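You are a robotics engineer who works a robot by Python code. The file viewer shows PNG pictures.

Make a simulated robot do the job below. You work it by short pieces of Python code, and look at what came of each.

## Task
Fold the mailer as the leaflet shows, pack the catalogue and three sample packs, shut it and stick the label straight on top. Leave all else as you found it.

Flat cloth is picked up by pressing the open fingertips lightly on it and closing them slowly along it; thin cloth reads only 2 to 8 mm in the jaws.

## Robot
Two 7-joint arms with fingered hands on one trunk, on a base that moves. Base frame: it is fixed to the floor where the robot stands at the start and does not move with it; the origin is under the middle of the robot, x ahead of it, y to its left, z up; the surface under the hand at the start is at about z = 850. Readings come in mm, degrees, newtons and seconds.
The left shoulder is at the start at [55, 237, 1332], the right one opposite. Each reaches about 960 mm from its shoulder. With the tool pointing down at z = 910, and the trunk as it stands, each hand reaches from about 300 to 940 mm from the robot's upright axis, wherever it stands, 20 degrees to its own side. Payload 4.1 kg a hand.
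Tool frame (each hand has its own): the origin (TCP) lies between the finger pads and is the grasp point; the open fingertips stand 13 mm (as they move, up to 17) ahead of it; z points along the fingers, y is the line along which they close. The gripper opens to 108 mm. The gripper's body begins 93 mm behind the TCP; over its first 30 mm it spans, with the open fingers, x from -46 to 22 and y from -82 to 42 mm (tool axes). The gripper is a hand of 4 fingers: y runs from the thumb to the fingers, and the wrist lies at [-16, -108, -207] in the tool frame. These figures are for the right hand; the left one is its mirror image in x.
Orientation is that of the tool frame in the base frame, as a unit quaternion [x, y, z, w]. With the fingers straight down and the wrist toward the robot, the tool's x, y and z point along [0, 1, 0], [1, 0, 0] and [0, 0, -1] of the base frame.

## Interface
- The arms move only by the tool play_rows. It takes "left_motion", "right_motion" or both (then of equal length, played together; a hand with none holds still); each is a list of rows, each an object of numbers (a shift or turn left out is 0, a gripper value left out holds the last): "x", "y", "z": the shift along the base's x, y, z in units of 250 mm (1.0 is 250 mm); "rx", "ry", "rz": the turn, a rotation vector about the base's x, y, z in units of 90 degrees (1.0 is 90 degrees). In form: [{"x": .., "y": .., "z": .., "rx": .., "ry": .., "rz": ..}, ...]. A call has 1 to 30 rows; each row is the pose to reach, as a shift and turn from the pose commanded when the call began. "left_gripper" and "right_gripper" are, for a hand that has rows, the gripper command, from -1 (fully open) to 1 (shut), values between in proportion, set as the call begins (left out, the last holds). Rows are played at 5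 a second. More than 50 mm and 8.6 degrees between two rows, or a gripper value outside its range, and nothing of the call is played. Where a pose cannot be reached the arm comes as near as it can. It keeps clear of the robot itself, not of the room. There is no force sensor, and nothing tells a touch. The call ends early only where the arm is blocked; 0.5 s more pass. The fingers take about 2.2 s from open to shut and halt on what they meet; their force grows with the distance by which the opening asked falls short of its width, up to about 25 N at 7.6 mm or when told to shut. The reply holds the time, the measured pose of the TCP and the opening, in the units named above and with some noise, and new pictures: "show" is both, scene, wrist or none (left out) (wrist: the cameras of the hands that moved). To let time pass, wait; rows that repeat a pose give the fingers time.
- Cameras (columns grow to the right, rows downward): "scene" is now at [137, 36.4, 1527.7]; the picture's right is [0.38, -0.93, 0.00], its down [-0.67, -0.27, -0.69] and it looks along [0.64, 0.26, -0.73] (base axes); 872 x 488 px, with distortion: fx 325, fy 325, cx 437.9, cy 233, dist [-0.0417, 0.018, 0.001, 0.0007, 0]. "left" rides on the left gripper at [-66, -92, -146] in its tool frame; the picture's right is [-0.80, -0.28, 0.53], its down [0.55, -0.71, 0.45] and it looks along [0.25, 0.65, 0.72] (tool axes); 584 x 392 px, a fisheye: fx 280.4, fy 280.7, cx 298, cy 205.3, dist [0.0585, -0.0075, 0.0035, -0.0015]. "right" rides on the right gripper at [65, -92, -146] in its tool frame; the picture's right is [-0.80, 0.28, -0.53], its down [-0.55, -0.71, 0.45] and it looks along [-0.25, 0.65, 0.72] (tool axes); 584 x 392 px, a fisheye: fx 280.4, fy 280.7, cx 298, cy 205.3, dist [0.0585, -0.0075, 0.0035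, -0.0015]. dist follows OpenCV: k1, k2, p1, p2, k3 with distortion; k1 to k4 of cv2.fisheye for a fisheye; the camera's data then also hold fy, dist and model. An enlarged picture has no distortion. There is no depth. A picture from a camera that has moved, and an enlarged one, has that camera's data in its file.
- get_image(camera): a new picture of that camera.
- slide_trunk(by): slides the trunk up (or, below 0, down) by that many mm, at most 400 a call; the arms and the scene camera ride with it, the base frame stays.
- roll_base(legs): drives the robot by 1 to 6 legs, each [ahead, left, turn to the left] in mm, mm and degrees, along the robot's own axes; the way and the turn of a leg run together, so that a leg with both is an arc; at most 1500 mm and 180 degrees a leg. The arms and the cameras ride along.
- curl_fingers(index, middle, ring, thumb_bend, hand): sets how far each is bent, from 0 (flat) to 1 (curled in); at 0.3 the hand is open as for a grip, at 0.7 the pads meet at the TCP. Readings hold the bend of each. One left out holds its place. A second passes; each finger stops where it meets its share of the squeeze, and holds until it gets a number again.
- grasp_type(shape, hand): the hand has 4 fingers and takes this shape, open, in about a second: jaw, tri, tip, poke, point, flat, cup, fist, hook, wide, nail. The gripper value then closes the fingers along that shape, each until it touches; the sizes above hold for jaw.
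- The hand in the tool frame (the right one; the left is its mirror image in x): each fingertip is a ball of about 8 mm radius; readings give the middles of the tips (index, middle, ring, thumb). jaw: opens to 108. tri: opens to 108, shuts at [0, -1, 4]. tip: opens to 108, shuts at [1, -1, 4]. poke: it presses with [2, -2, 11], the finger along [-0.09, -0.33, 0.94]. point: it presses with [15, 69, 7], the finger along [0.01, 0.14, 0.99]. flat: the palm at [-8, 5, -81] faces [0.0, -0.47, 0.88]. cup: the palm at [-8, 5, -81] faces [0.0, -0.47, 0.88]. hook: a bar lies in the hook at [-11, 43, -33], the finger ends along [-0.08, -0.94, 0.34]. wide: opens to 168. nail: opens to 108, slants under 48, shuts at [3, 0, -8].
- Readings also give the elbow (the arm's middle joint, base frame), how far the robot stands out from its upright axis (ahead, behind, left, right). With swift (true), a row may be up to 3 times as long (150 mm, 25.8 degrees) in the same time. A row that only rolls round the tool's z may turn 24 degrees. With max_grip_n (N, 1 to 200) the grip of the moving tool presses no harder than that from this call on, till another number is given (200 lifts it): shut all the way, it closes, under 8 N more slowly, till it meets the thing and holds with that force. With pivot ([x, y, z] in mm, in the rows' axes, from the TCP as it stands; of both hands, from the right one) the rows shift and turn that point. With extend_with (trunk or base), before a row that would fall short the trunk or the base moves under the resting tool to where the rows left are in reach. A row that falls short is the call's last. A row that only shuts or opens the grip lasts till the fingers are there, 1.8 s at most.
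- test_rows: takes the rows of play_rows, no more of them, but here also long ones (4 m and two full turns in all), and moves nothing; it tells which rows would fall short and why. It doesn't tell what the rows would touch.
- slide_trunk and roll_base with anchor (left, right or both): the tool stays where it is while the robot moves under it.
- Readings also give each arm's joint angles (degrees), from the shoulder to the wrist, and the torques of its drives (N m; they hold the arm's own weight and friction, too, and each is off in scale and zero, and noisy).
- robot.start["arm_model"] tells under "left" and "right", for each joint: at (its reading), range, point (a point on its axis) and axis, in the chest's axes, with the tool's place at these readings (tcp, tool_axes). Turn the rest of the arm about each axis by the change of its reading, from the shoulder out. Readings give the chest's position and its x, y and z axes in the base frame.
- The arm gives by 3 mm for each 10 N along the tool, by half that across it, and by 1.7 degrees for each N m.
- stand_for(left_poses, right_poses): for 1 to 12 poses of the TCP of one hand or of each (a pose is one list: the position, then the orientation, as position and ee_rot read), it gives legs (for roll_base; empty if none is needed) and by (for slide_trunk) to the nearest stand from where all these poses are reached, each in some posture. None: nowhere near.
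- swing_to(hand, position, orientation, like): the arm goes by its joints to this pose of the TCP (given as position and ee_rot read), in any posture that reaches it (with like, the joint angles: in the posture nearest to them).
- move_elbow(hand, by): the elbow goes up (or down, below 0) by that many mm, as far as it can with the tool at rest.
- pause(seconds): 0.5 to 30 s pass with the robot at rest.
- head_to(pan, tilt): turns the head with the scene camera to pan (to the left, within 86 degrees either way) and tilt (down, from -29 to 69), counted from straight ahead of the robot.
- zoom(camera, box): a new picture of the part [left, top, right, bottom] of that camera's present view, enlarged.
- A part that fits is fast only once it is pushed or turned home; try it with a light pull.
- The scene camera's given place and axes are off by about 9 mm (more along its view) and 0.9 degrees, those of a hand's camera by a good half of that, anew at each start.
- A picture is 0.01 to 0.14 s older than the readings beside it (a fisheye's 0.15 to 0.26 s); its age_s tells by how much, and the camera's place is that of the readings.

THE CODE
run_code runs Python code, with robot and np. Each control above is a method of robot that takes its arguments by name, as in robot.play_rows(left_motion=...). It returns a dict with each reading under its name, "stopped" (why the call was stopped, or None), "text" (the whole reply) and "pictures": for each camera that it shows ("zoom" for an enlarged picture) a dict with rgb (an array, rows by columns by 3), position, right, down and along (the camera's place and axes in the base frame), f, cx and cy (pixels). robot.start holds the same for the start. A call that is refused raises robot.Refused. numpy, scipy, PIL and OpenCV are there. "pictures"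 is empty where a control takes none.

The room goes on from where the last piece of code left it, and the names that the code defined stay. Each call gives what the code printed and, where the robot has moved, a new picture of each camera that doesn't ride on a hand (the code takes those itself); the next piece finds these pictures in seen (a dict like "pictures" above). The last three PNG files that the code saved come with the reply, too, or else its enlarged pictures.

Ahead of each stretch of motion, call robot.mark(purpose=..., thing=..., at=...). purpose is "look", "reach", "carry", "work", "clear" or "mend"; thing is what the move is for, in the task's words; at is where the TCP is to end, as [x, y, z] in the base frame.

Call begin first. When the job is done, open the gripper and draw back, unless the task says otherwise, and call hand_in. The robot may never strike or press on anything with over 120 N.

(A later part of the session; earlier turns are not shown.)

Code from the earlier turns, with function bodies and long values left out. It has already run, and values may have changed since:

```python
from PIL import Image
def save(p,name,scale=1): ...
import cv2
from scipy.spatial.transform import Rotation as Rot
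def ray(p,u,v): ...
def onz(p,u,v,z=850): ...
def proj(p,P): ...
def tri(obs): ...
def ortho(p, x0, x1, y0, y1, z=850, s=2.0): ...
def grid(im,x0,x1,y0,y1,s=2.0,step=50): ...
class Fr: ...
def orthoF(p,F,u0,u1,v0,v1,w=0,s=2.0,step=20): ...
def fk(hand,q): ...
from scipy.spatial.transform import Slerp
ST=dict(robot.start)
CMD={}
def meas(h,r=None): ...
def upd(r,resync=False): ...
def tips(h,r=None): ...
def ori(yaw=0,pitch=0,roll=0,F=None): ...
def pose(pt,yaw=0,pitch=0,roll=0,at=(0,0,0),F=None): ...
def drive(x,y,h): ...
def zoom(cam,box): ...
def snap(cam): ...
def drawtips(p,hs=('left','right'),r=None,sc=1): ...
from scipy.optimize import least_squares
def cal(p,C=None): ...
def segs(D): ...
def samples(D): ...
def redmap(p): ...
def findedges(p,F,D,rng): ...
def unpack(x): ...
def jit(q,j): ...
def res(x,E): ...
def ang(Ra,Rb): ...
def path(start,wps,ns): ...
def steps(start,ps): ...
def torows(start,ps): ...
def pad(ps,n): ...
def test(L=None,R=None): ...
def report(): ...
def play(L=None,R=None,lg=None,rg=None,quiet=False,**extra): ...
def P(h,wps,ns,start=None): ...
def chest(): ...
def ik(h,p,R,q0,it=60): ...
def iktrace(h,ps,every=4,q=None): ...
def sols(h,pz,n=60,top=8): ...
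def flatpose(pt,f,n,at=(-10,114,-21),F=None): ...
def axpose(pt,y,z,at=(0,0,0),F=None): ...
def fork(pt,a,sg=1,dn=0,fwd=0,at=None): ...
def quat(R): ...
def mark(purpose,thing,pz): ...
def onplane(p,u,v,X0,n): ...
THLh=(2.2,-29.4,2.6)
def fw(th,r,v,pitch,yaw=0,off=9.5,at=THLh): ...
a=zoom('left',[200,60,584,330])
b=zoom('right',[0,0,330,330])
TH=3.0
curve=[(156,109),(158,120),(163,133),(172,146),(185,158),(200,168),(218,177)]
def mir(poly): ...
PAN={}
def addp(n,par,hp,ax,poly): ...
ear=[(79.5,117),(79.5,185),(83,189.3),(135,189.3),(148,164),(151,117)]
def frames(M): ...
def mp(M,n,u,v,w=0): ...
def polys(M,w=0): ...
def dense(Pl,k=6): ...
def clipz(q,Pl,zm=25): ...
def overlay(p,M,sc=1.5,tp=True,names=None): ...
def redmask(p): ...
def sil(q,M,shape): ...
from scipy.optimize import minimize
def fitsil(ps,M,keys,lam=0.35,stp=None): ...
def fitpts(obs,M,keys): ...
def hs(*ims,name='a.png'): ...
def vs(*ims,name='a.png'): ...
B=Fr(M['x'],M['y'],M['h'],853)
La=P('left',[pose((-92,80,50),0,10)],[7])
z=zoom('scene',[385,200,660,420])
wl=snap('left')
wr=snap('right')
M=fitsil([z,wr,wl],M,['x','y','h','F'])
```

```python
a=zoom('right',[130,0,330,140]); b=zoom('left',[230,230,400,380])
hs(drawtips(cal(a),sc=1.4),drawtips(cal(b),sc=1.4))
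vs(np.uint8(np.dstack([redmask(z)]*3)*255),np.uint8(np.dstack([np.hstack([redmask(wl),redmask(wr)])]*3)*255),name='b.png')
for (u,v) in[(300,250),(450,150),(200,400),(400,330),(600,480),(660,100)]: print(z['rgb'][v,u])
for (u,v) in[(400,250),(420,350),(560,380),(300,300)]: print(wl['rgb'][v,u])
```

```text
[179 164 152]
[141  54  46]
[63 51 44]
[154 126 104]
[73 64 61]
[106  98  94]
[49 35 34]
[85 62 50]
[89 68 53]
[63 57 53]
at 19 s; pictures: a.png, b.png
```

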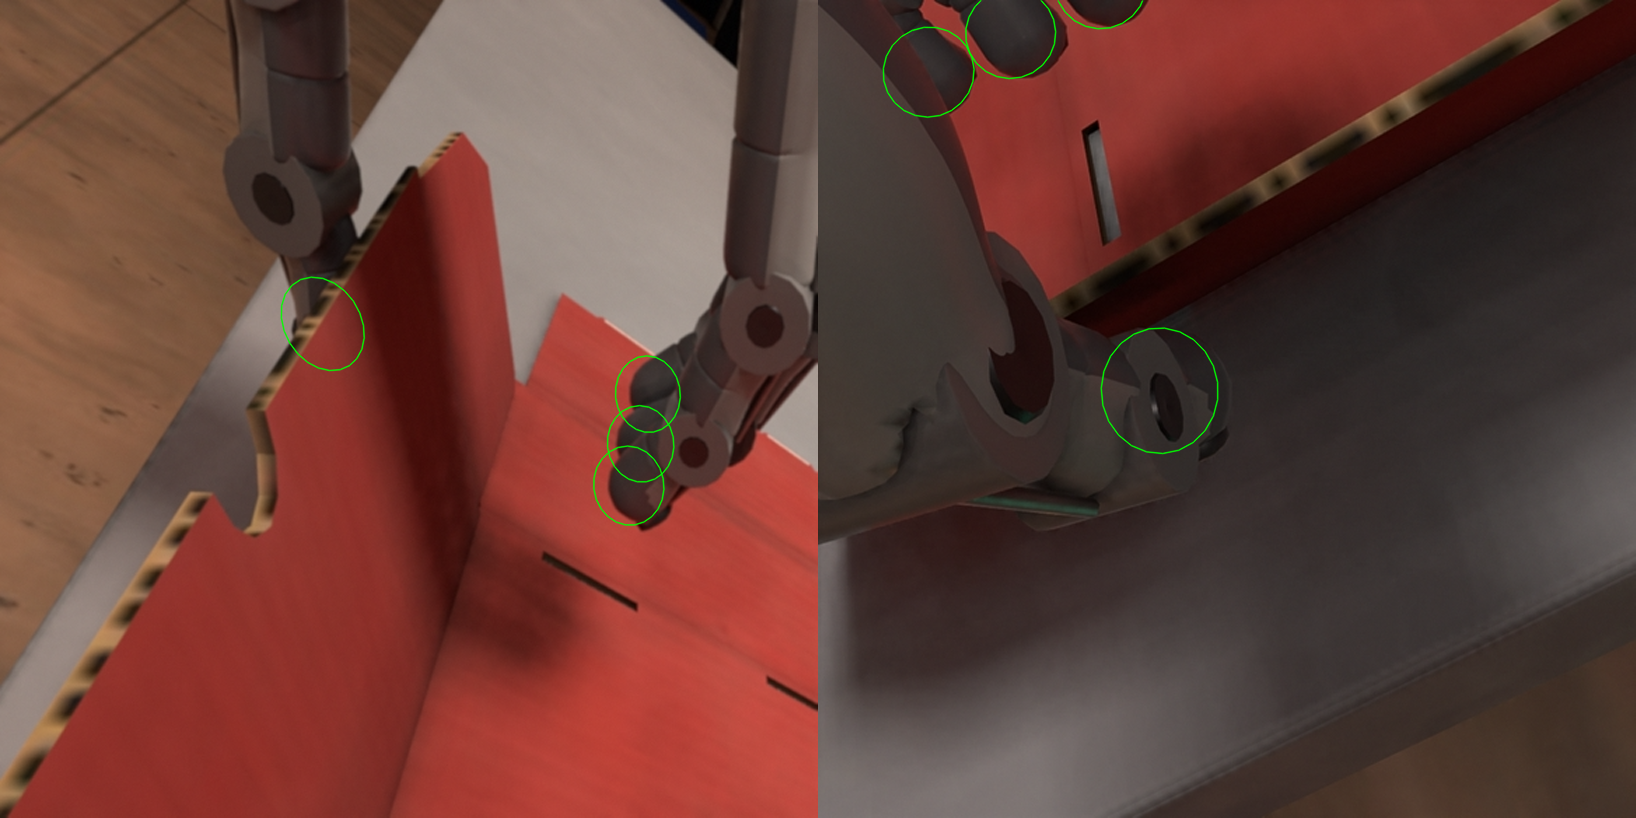

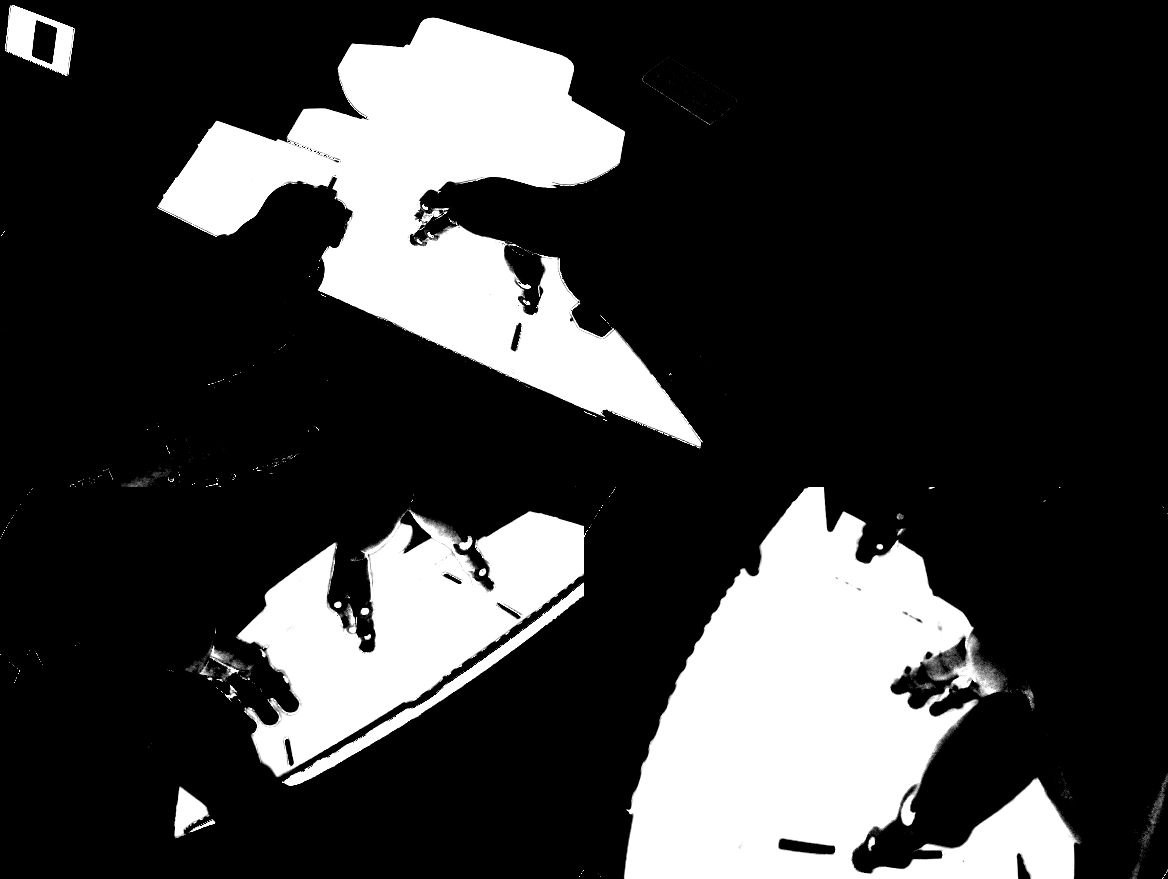

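```python
M['hd']=0.5
def frames(M):
    T={'base':(Rot.from_euler('ZYX',[M['h'],M['ry'],M['rx']],degrees=True).as_matrix(),np.array([M['x'],M['y'],M['z']]))}
    for n,(par,hp,ax,poly) in PAN.items():
        if par is None: continue
        hp=hp-[0,0,M['hd']]
        R,t=T[par]; Ri=Rot.from_rotvec(ax*np.radians(M[n])).as_matrix(); T[n]=(R@Ri,t+R@(hp-Ri@hp))
    return T
def polys(M,eye=None):
    T=frames(M); out={}
    for n in PAN:
        R,t=T[n]; w=0 if eye is None or (eye-t)@R[:,2]>-TH/2 else -TH
        out[n]=(PAN[n][3]+[0,0,w])@R.T+t
    return out
def sil(q,M,shape):
    m=np.zeros(shape,np.uint8)
    for n,Pl in polys(M,q['position']).items():
        Pl=clipz(q,Pl)
        if len(Pl)<3: continue
        uv=proj(q,dense(Pl,4) if q.get('model') else Pl); cv2.fillPoly(m,[np.int32(np.clip(uv,-9000,9000)*16)],255,cv2.LINE_8,4)
    return cv2.GaussianBlur(m,(3,3),0)/255.
def overlay(p,M,sc=1.5,tp=True,names=None):
    q=cal(p); im=drawtips(q,sc=sc) if tp else cv2.resize(p['rgb'],None,fx=sc,fy=sc,interpolation=cv2.INTER_CUBIC)
    for n,Pl in polys(M,q['position']).items():
        if names and n not in names: continue
        Pl=clipz(q,Pl)
        if len(Pl)<3: continue
        uv=(proj(q,dense(Pl))+.5)*sc-.5
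        cv2.polylines(im,[np.int32(np.clip(uv,-9000,9000)*16)],True,(0,255,255),1,cv2.LINE_AA,4)
    return im
M.update(x=414.5,y=-15.2,h=9.6,F=60)
M=fitsil([z],M,['x','y','h'])
M=fitsil([wr],M,['F'])
M=fitpts([(a,1.4,'F',(-153,10,0),(268,411)),(a,1.4,'F',(-153,-10,0),(215,496)),(a,1.4,'F',(-153,117.5,0),(420,170))],M,['F','hd'])
hs(overlay(a,M,1.4),overlay(b,M,1.4)); hs(overlay(wl,M),overlay(wr,M),name='b.png')
```

```text
{'x': 414.1, 'y': -15.6, 'h': 9.6} 0.1698
{'F': 59.3} 0.108
{'F': 57.6, 'hd': 2.7} [-0.3  0.3  0.9 -1.9 -0.5  1. ]
at 19 s; pictures: a.png, b.png
```

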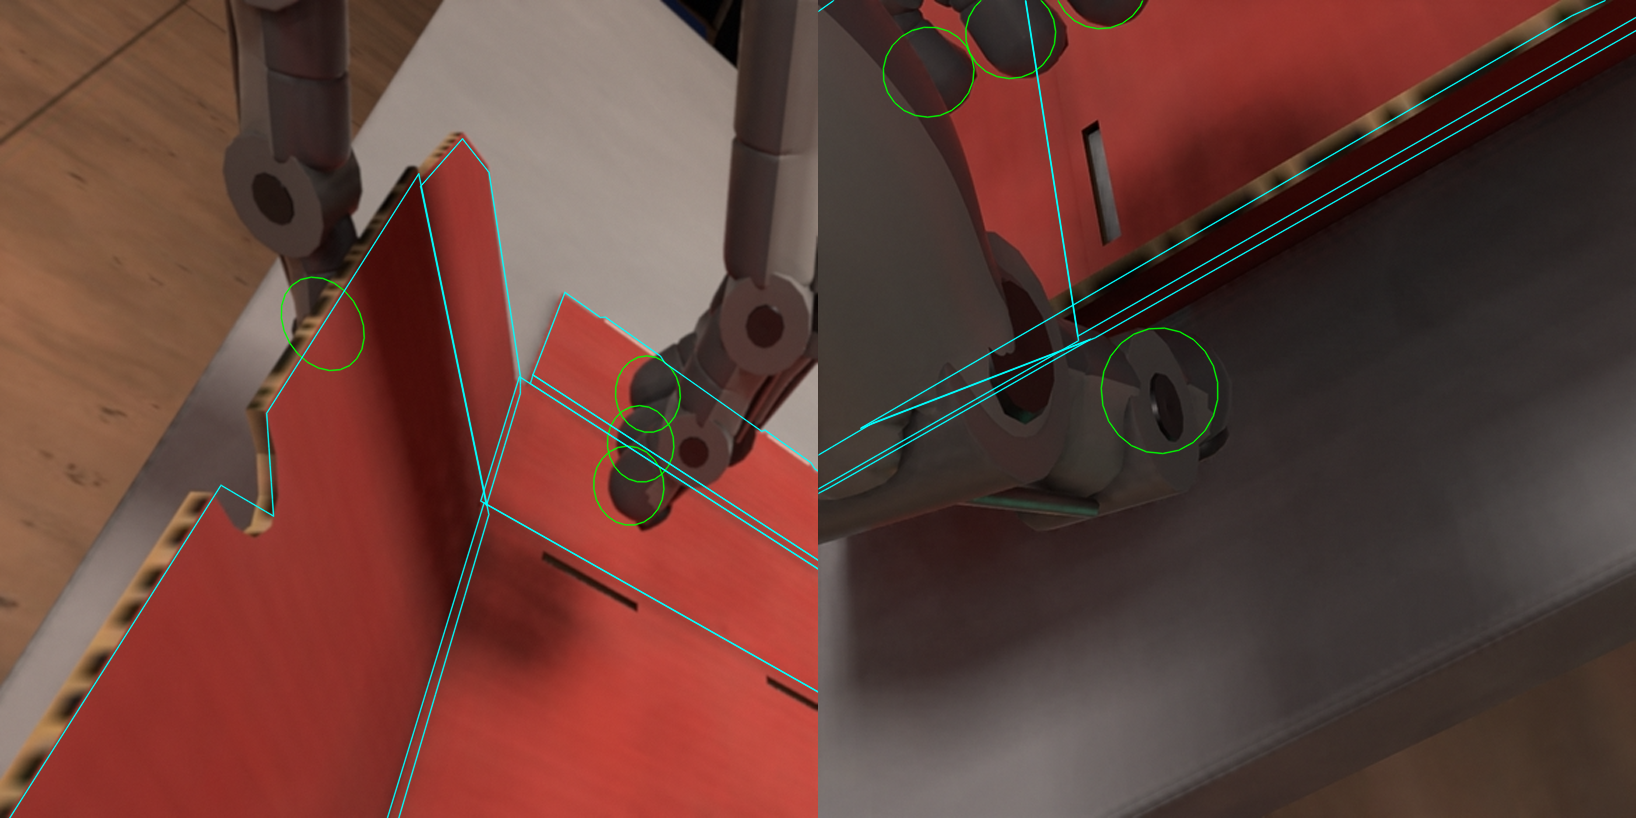

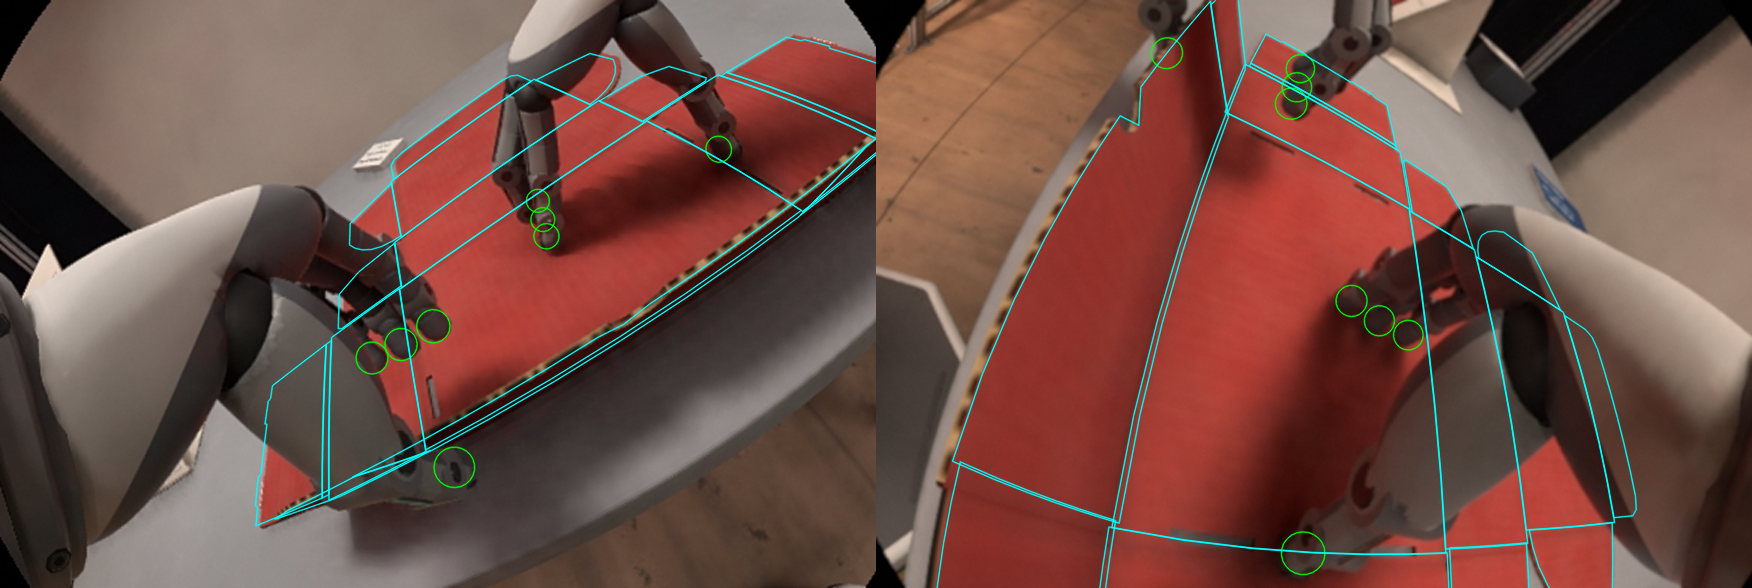

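```python
M['hd']=1.5; B=Fr(M['x'],M['y'],M['h'],853)
CMD['left']=meas('left')
THLh=(2.4,-34.9,2.7)
def fw(th,r,v,pitch,yaw=0,off=9.5,at=THLh):
    t=np.radians(th); return pose((-76.5-r*np.cos(t)-off*np.sin(t),v,-1.5+r*np.sin(t)-off*np.cos(t)),yaw,pitch,at=at)
def shift(pz,d,F=None): return (pz[0]+(F or B).R@np.array(d,float),pz[1])
La=P('left',[fw(54,64,60,18),fw(70,64,52,22),fw(90,64,50,22),fw(110,64,50,18),fw(127,64,50,13),fw(142,63,50,8)],[3,2,3,3,2,3])
Ra=P('right',[shift(CMD['right'],(0,0,-3.5))],[3])
test(La,Ra)
mark('work','mailer front wall',La[-1])
r=play(La,Ra)
def look(box=None,keys=None,sc=1.5):
    global z,wl,wr,M
    z=zoom('scene',box or [385,200,660,420]); wl=snap('left'); wr=snap('right')
    if keys: M=fitsil([z],M,keys)
    Image.fromarray(overlay(z,M,sc)).save('a.png'); hs(overlay(wl,M),overlay(wr,M),name='b.png')
M['F']=135
look(keys=['x','y','h'])
```

```text
left 16 [11.1  2.9]
right 16 [1.5 0. ]
every row is in reach
left fingertips at the last pose, as now bent (base frame): [[442.0, 28.0, 904.0], [440.0, 47.0, 906.0], [436.0, 63.0, 910.0], [372.0, 28.0, 897.0]]
right fingertips at the last pose, as now bent (base frame): [[424.0, -14.0, 853.0], [443.0, -16.0, 852.0], [461.0, -18.0, 857.0], [424.0, -137.0, 855.0]]
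t 22.9
left tcpB [-2.  47.3 55.6] errB [-3.5 -0.3  3.3] ang 0.9 w 54.8 q [13.9, 13.6, -46.2, 114.9, -12.9, -83.1, 46.5] elbB [-373.  262.  114.]
   tipsB [[32.0, 38.0, 55.4], [33.7, 57.4, 56.2], [32.8, 73.0, 60.6], [-38.6, 50.9, 48.5]] bend [0.5, 0.5, 0.5, 0.49]
right tcpB [  1.8 -60.5  12.5] errB [ 0.6 -0.6  6.5] ang 1.5 w 105.3 q [20.8, 23.9, -38.6, 110.1, 43.3, -70.8, -15.9] elbB [-265. -402.  152.]
   tipsB [[12.0, -0.2, 10.5], [29.7, -3.8, 10.4], [47.3, -10.4, 13.8], [-9.3, -122.0, 9.3]] bend [0.3, 0.29, 0.3, 0.31]
{'x': 415.8, 'y': -15.8, 'h': 9.2} 0.2649
at 23 s; pictures: scene, a.png, b.png
```

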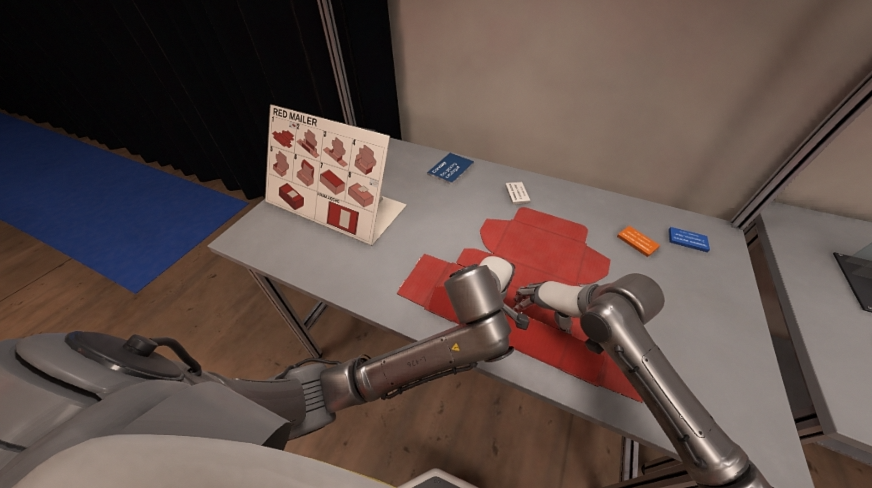

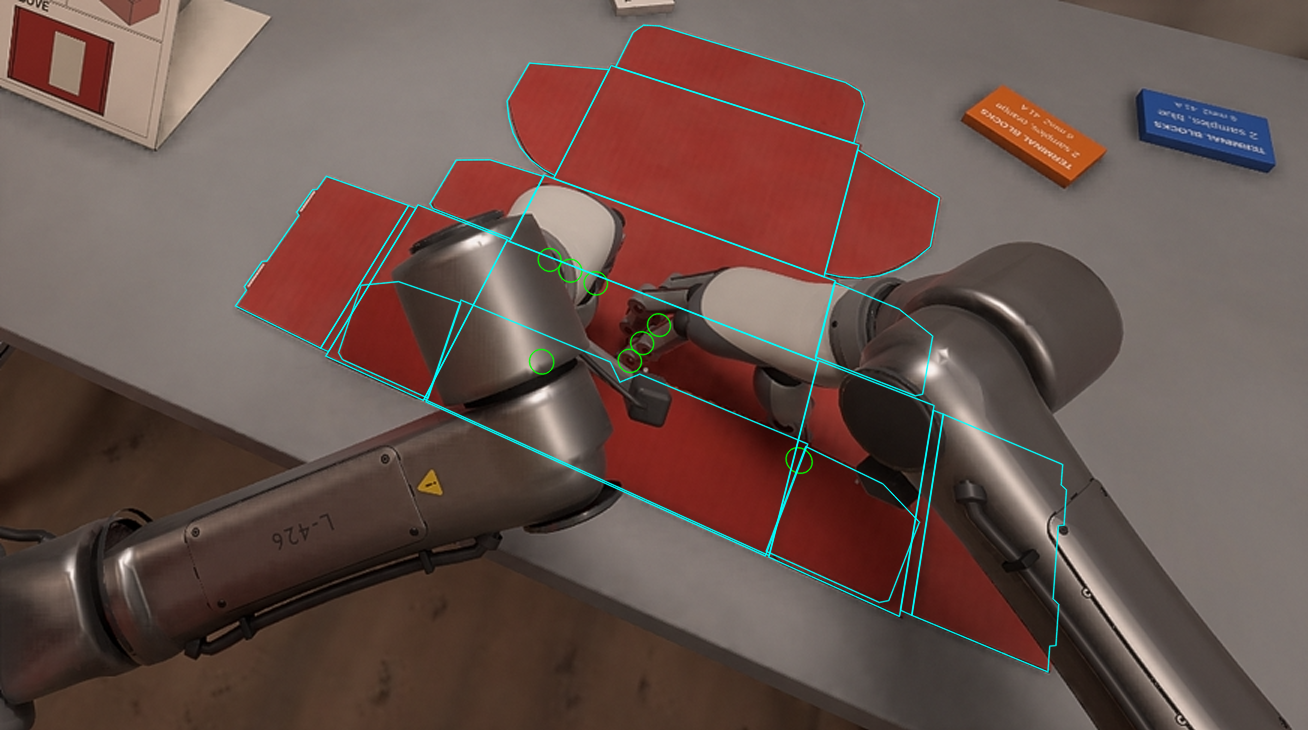

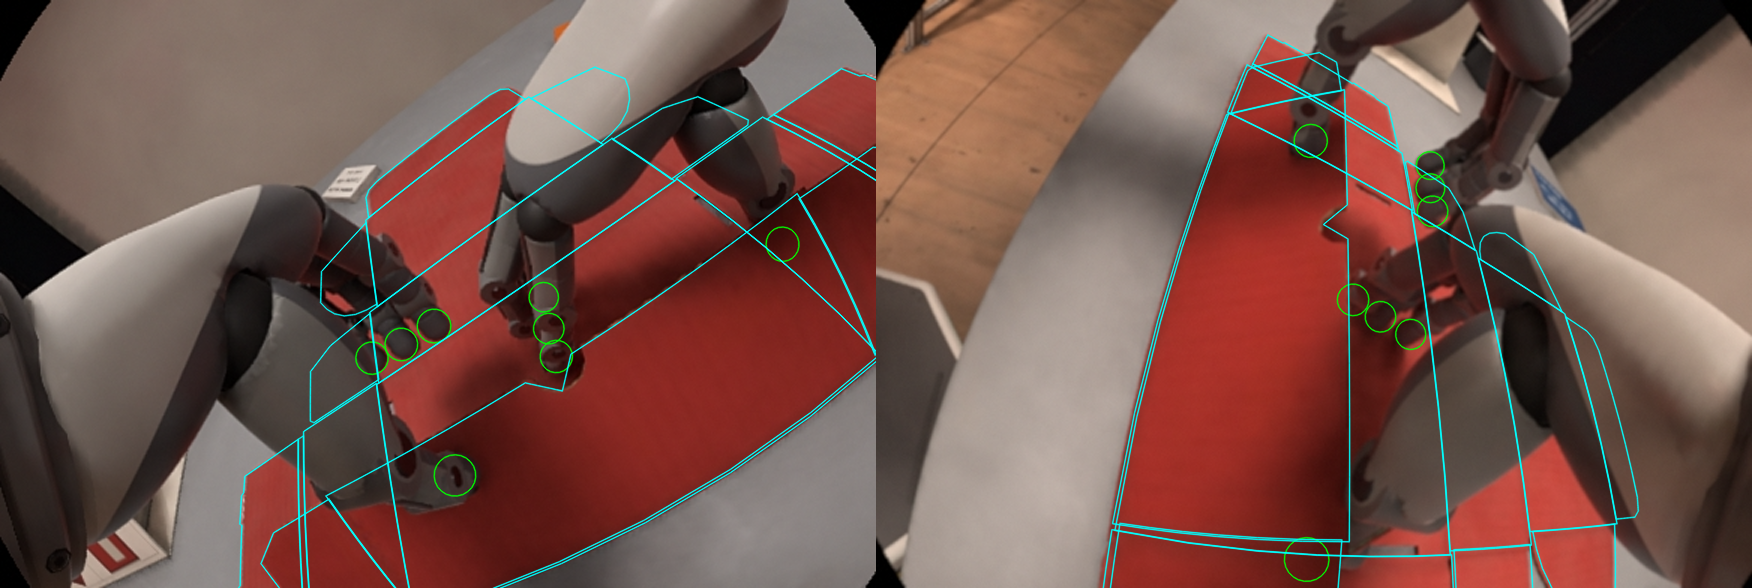

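```python
B=Fr(M['x'],M['y'],M['h'],853)
La=P('left',[fw(110,64,52,10),pose((-82,55,52),0,5)],[3,4])
Ra=P('right',[shift(CMD['right'],(0,0,1.5))],[3])
mark('reach','mailer front wall',La[-1])
r=play(La,Ra)
M['F']=90
look()
print(ST['chest position'],ST['chest axes'])
```

```text
t 24.8
left tcpB [-82.5  53.8  52.6] errB [-0.5 -1.2  0.6] ang 0.4 w 52.9 q [5.5, 15.8, -50.0, 125.8, -16.7, -88.2, 46.1] elbB [-437.  269.  102.]
   tipsB [[-48.5, 44.6, 51.0], [-46.8, 64.0, 51.5], [-47.6, 79.6, 55.9], [-117.4, 57.4, 46.9]] bend [0.5, 0.5, 0.5, 0.51]
right tcpB [  0.4 -59.6  12.9] errB [ 0.6 -0.   5.4] ang 1.2 w 101.9 q [20.9, 23.9, -38.7, 110.4, 42.9, -71.3, -15.4] elbB [-265. -401.  149.]
   tipsB [[10.4, 0.7, 10.6], [28.2, -2.8, 10.4], [45.7, -9.3, 13.8], [-10.6, -117.3, 9.7]] bend [0.3, 0.3, 0.3, 0.35]
[-100.0, -160.7, 1325.7] [[0.9672, 0.2539, -0.002], [-0.2539, 0.9672, 0.0], [0.0019, 0.0005, 1.0]]
at 25 s; pictures: scene, a.png, b.png
```

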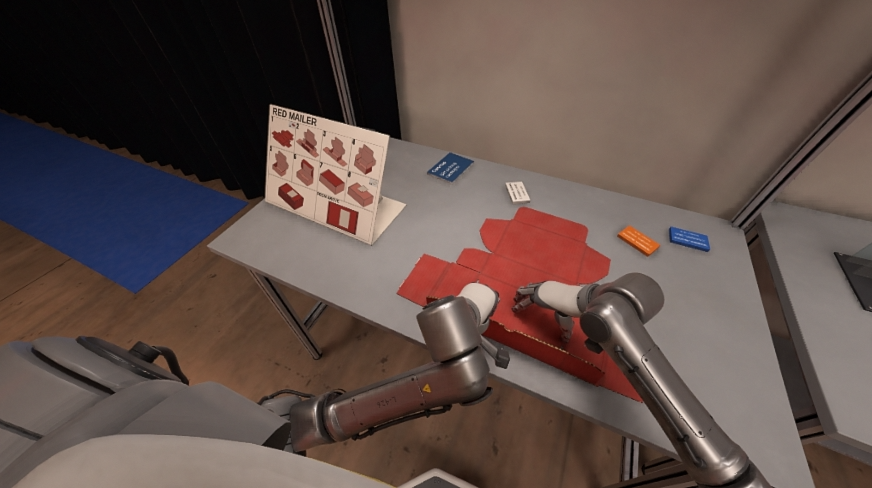

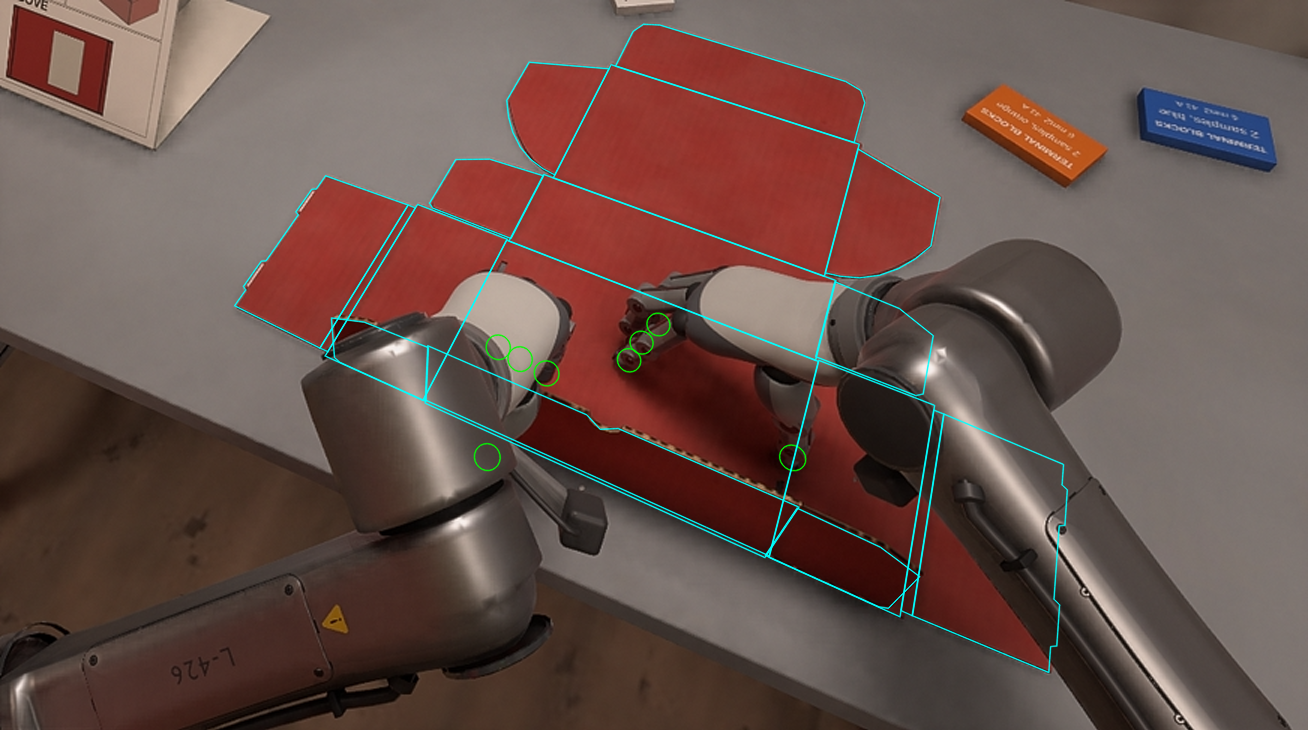

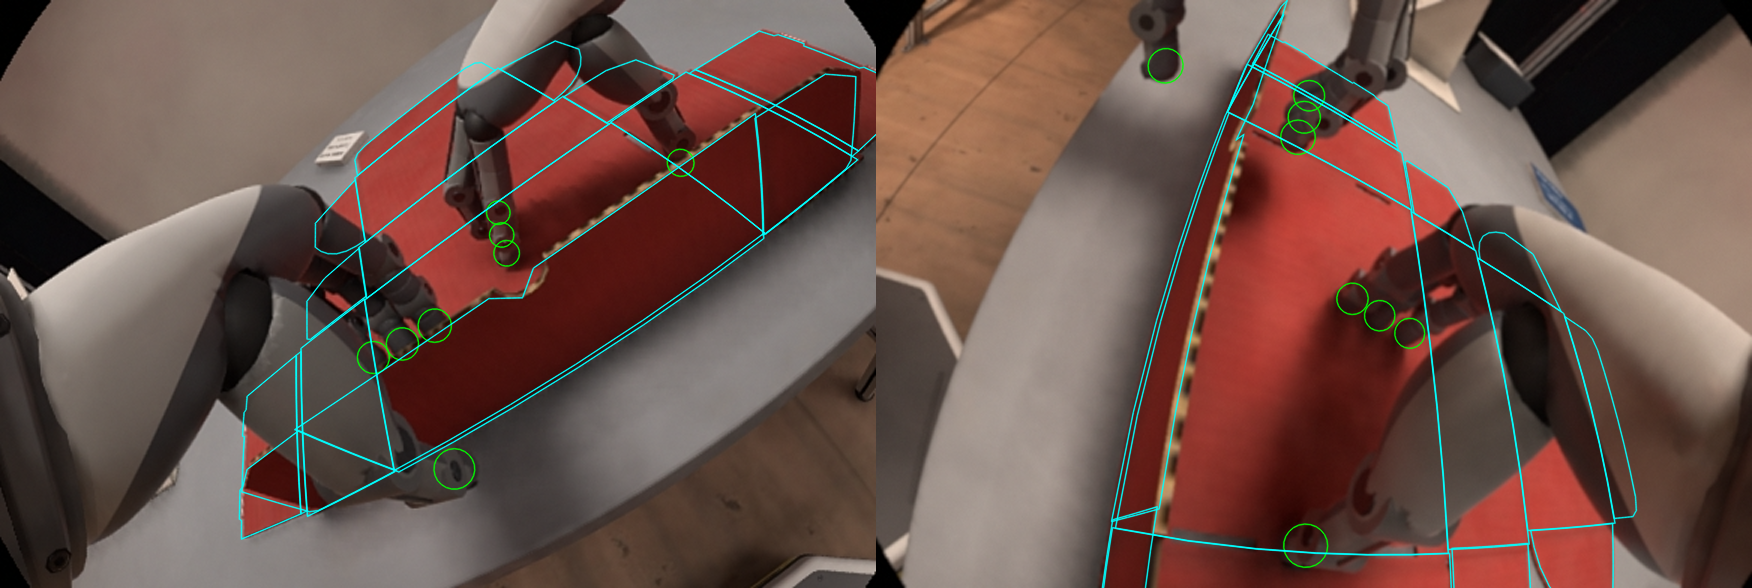

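```python
RGh=(-26,35,-0.3); RGhL=(26,35,-0.3)
def forkw(pt,a,th,lead,sg=1,at=None):
    a=np.radians(a);t=np.radians(th);l=np.radians(lead); n=np.array([np.sin(t),0,-np.cos(t)])
    return axpose(pt,(np.sin(a),0,-np.cos(a)),np.array([0,sg,0])*np.cos(l)-n*np.sin(l),at if at is not None else RGh)
def hold(h,n): return [CMD[h]]*n
CMD['left']=meas('left')
pre=forkw((92,-225,32),-15,-15,-8)
Ra=P('right',[shift(CMD['right'],(3,-5,55)),(B.P(70,-200,135),Slerp([0,1],Rot.from_matrix([CMD['right'][1],pre[1]]))(0.5).as_matrix()),shift(pre,(8,-25,35)),pre],[4,9,9,4])
L1_=P('left',[pose((-78,54,52),0,0)],[3]); L1_=pad(L1_,13)
La=L1_+P('left',[pose((-72,54,110),0,-12),pose((-55,54,192),0,-26)],[6,7],L1_[-1])
test(La,Ra); iktrace('right',Ra); iktrace('left',La[12:])
for p_,R_ in Ra[::3]: print(B.inv(p_+np.array([(-10,35,4),(2,-35,3),(65,-92,-146),(-16,-108,-207)])@R_.T).round(0).tolist())
```

```text
left 26 [14.6  2.4]
right 26 [24. 13.]
every row is in reach
left fingertips at the last pose, as now bent (base frame): [[381.0, 25.0, 1024.0], [380.0, 44.0, 1025.0], [379.0, 61.0, 1029.0], [319.0, 27.0, 1057.0]]
right fingertips at the last pose, as now bent (base frame): [[569.0, -219.0, 849.0], [552.0, -222.0, 853.0], [534.0, -229.0, 858.0], [581.0, -202.0, 966.0]]
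3 [ 25.  25. -37. 115.  46. -78. -11.] 0.0 elb [-240. -406.  163.] wr [ -13. -173.  269.]
7 [ 28.  26. -26. 112.  55. -90.   9.] 0.0 elb [-218. -413.  181.] wr [  36. -224.  314.]
11 [  32.   28.  -12.   98.   66. -104.   43.] 0.0 elb [-193. -424.  205.] wr [ 112. -318.  323.]
15 [  34.   28.   -6.   84.   72. -108.   77.] 0.0 elb [-182. -424.  216.] wr [ 151. -384.  288.]
19 [  33.   26.    1.   76.   74. -109.  113.] 0.0 elb [-186. -417.  208.] wr [ 155. -429.  244.]
23 [  32.   24.    3.   73.   71. -107.  117.] 0.0 elb [-193. -402.  196.] wr [ 150. -423.  210.]
25 [  31.   22.    2.   73.   69. -106.  116.] 0.0 elb [-198. -392.  189.] wr [ 146. -410.  194.]
3 [  13.   12.  -44.  126.   -4. -102.   43.] 0.0 elb [-385.  247.  108.] wr [-165.   70.  293.]
7 [  26.   19.  -45.  128.   17. -115.   56.] 0.0 elb [-298.  288.  154.] wr [-125.   70.  349.]
11 [  44.   30.  -48.  128.   48. -115.   75.] 0.0 elb [-210.  344.  252.] wr [-76.  70. 409.]
13 [  48.   31.  -47.  127.   55. -115.   77.] 0.0 elb [-195.  348.  274.] wr [-62.  70. 425.]
[[20.0, -30.0, 14.0], [-12.0, -93.0, 15.0], [-89.0, -129.0, 164.0], [-16.0, -168.0, 225.0]]
[[23.0, -34.0, 59.0], [-9.0, -97.0, 60.0], [-86.0, -134.0, 209.0], [-13.0, -173.0, 270.0]]
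[[42.0, -72.0, 87.0], [-2.0, -127.0, 95.0], [-56.0, -149.0, 257.0], [17.0, -204.0, 304.0]]
[[71.0, -144.0, 104.0], [15.0, -174.0, 133.0], [24.0, -185.0, 304.0], [77.0, -271.0, 325.0]]
[[91.0, -199.0, 105.0], [43.0, -204.0, 157.0], [112.0, -234.0, 311.0], [125.0, -336.0, 318.0]]
[[102.0, -227.0, 93.0], [82.0, -215.0, 160.0], [184.0, -287.0, 277.0], [152.0, -384.0, 288.0]]
[[111.0, -242.0, 78.0], [125.0, -229.0, 147.0], [222.0, -349.0, 222.0], [157.0, -422.0, 253.0]]
[[115.0, -246.0, 62.0], [145.0, -237.0, 126.0], [226.0, -377.0, 185.0], [154.0, -435.0, 229.0]]
[[109.0, -226.0, 33.0], [139.0, -217.0, 97.0], [219.0, -357.0, 156.0], [147.0, -415.0, 200.0]]
at 27 s; pictures: scene
```

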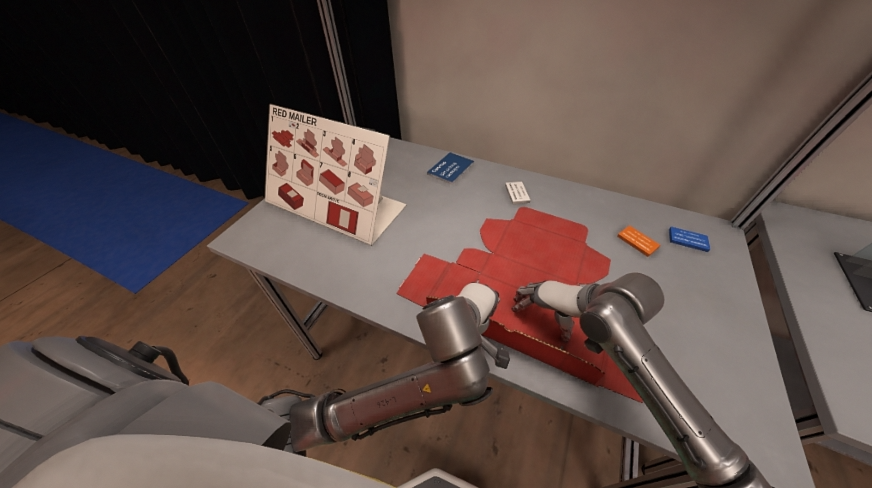

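```python
def sl(A,Bm,t): return Slerp([0,1],Rot.from_matrix([A,Bm]))(t).as_matrix()
pre=forkw((88,-225,34),-15,-15,-8)
R0_=CMD['right'][1]; print(ang(R0_,pre[1]))
Ra=P('right',[(CMD['right'][0]+[0,-5,55],sl(R0_,pre[1],0.09)),(B.P(75,-200,130),sl(R0_,pre[1],0.5)),(shift(pre,(8,-25,30))[0],sl(R0_,pre[1],0.88)),pre],[4,11,10,5])
L1_=P('left',[pose((-78,54,52),0,0)],[3]); L1_=pad(L1_,17)
La=L1_+P('left',[pose((-72,54,110),0,-9),pose((-58,54,188),0,-19)],[6,7],L1_[-1])
test(La,Ra)
for p_,R_ in Ra[::3]: print(B.inv(p_+np.array([(-10,35,4),(2,-35,3),(65,-92,-146),(-16,-108,-207)])@R_.T).round(0).tolist())
mark('work','mailer back wall',La[-1])
r=play(La,Ra,lg=1.0,rg=0.0)
z=zoom('scene',[385,170,680,420]); wl=snap('left'); wr=snap('right')
save(z,'a.png',1.5); hs(drawtips(cal(wl),sc=1.5),drawtips(cal(wr),sc=1.5),name='b.png')
```

```text
177.06087561492947
left 30 [13.8  2.1]
right 30 [19.8  7.3]
every row is in reach
left fingertips at the last pose, as now bent (base frame): [[381.0, 25.0, 1024.0], [379.0, 44.0, 1025.0], [377.0, 61.0, 1028.0], [315.0, 26.0, 1049.0]]
right fingertips at the last pose, as now bent (base frame): [[565.0, -220.0, 851.0], [547.0, -223.0, 856.0], [530.0, -229.0, 860.0], [578.0, -203.0, 968.0]]
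[[20.0, -30.0, 14.0], [-14.0, -93.0, 16.0], [-87.0, -126.0, 167.0], [-14.0, -168.0, 226.0]]
[[24.0, -39.0, 54.0], [-20.0, -94.0, 62.0], [-74.0, -116.0, 224.0], [-1.0, -171.0, 271.0]]
[[36.0, -68.0, 76.0], [-16.0, -113.0, 93.0], [-42.0, -126.0, 262.0], [25.0, -196.0, 296.0]]
[[61.0, -122.0, 92.0], [4.0, -152.0, 123.0], [15.0, -163.0, 293.0], [67.0, -249.0, 313.0]]
[[85.0, -175.0, 100.0], [31.0, -189.0, 144.0], [79.0, -209.0, 308.0], [109.0, -307.0, 318.0]]
[[100.0, -208.0, 98.0], [56.0, -208.0, 154.0], [134.0, -245.0, 302.0], [138.0, -347.0, 308.0]]
[[113.0, -230.0, 86.0], [85.0, -220.0, 151.0], [183.0, -282.0, 277.0], [160.0, -382.0, 285.0]]
[[121.0, -245.0, 70.0], [113.0, -231.0, 139.0], [218.0, -321.0, 241.0], [172.0, -411.0, 258.0]]
[[120.0, -250.0, 56.0], [130.0, -235.0, 125.0], [230.0, -350.0, 205.0], [168.0, -427.0, 233.0]]
[[109.0, -232.0, 38.0], [133.0, -221.0, 104.0], [221.0, -354.0, 168.0], [151.0, -418.0, 207.0]]
t 36.6
left tcpB [-59.1  56.2 187.5] errB [-1.1  2.2 -0.5] ang 0.3 w 0.0 q [44.8, 31.5, -49.2, 132.7, 45.6, -115.1, 77.4] elbB [-207.  352.  258.]
   tipsB [[-57.0, 48.6, 181.5], [-56.5, 66.1, 182.8], [-55.9, 82.4, 186.3], [-68.7, 54.9, 187.7]] bend [0.7, 0.71, 0.71, 0.69]
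right tcpB [ 121.  -220.    60.1] errB [-1.  -0.2 -0.6] ang 0.2 w 53.8 q [29.5, 30.3, -9.1, 76.4, 81.2, -97.6, 119.7] elbB [-204. -438.  207.]
   tipsB [[120.5, -220.5, 24.9], [101.5, -220.9, 29.6], [86.3, -225.5, 33.7], [126.8, -212.0, 93.7]] bend [0.5, 0.5, 0.5, 0.49]
at 37 s; pictures: scene, a.png, b.png
```

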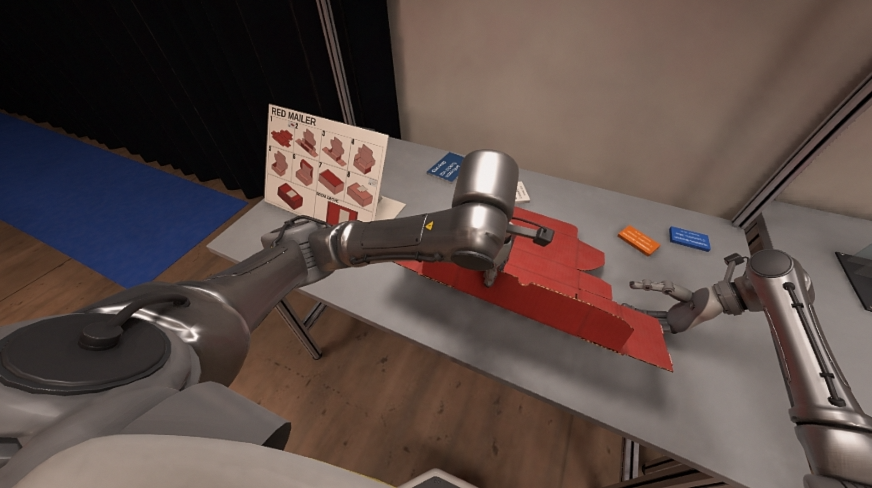

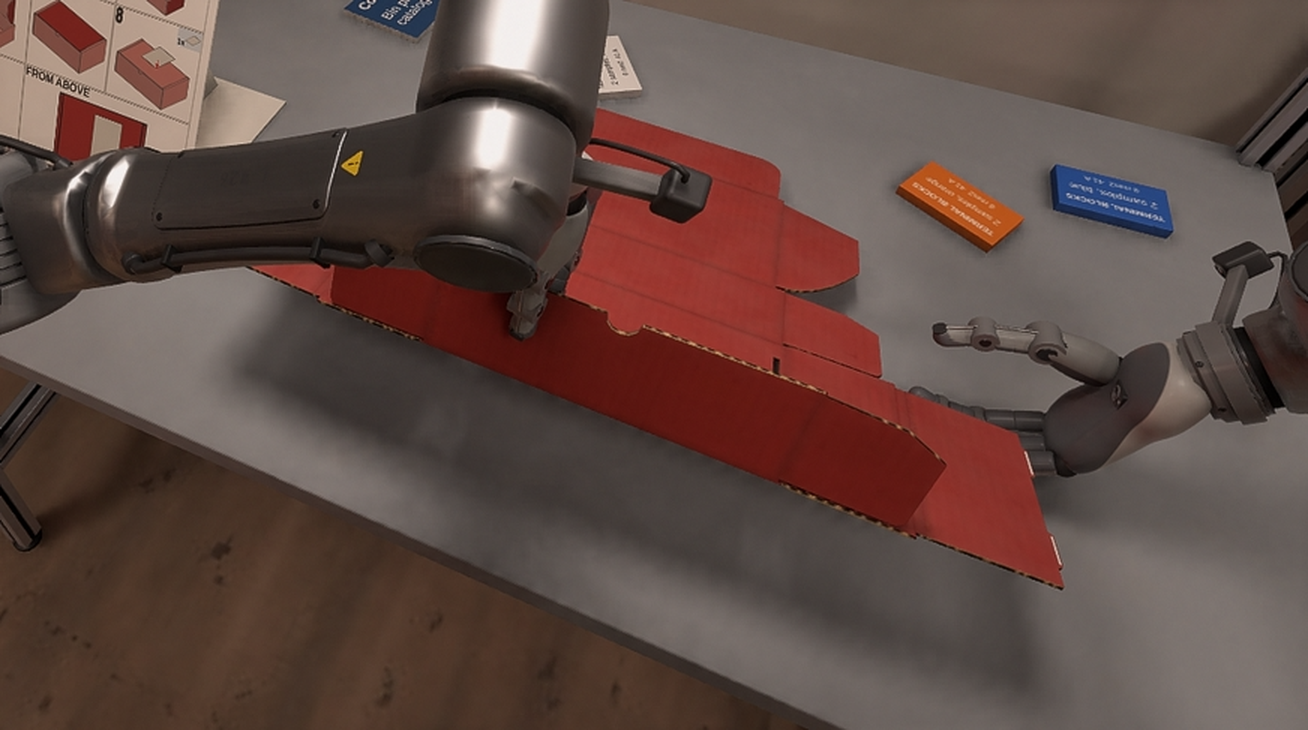

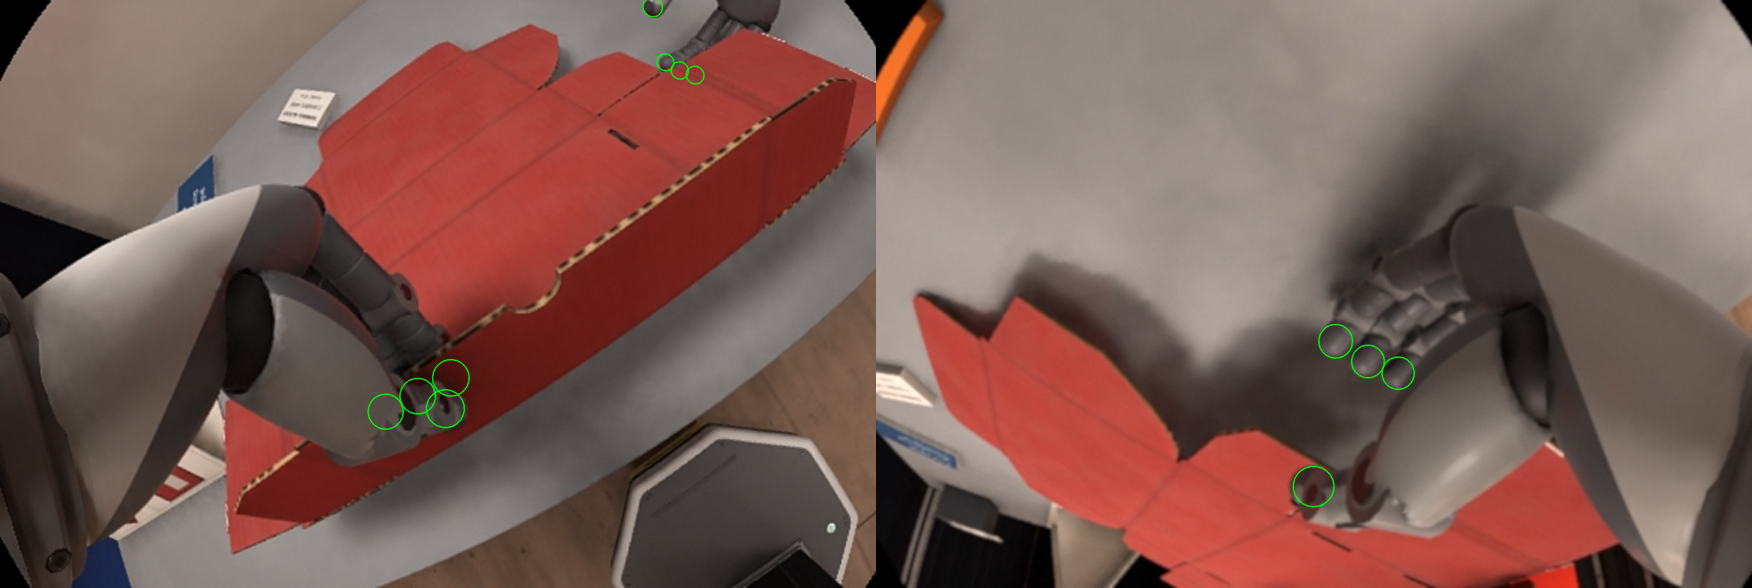

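```python
M.update(z=960,ry=25,K=8,lid=8,tuck=3)
obs=[(z,1.5,'iR',(-70.7,-278.8,0),(1062,585)),(z,1.5,'iR',(70.7,-278.8,0),(1020,434)),(z,1.5,'eKR',(135,-189.3,0),(878,335)),(z,1.5,'fR',(272,-177,0),(858,238)),(z,1.5,'lid',(302,-109,0),(783,201)),(z,1.5,'F',(-153,-10,-3),(643,329)),
(wl,1.5,'iL',(-70.7,278.8,0),(232,552)),(wl,1.5,'fR',(272,-177,0),(531,25)),(wl,1.5,'iR',(70.7,-278.8,0),(743,29)),(wl,1.5,'eKR',(135,-189.3,0),(620,52)),(wl,1.5,'F',(-153,-10,-3),(560,274)),
(wr,1.5,'fR',(272,-177,0),(141,298)),(wr,1.5,'lid',(302,-109,0),(110,339)),(wr,1.5,'eKR',(135,-189.3,0),(381,431)),(wr,1.5,'K',(152.5,-117,0),(305,462))]
M=fitpts(obs,M,['x','y','z','h','rx','ry','K','lid','F','oR'])
Image.fromarray(overlay(z,M)).save('a.png'); hs(overlay(wl,M),overlay(wr,M),name='b.png')
for n,u,v in[('base',-76.5,0),('base',76.5,-117),('K',152.5,-117),('eKR',83,-189),('eKR',135,-189),('iR',70.7,-279),('lid',302,0),('fR',218,-177)]: print(n,u,v,B.inv(mp(M,n,u,v,-3)).round(0))
```

```text
{'x': 413.7, 'y': -10.7, 'z': 961.6, 'h': 12.9, 'rx': 3.2, 'ry': 20.0, 'K': 5.9, 'lid': -1.9, 'F': 86.5, 'oR': 1.4} [ 2.8  2.2 -2.   0.8  1.1  1.4  1.1  4.1  0.6  0.3 -0.5  0.6 -0.4 -0.5
 -4.  -1.8 -3.7 -1.4 -3.7 -1.  -2.   0.9  1.6 -0.3 -1.   0.4  0.6 -0.3
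  2.3  0.6]
base -76.5 0 [-74.   1. 132.]
base 76.5 -117 [  75. -107.   73.]
K 152.5 -117 [ 148. -102.   55.]
eKR 83 -189 [  84. -178.   68.]
eKR 135 -189 [ 135. -175.   55.]
iR 70.7 -279 [  78. -269.   70.]
lid 302 0 [287.  23.  20.]
fR 218 -177 [ 214. -159.   34.]
at 37 s; pictures: a.png, b.png
```

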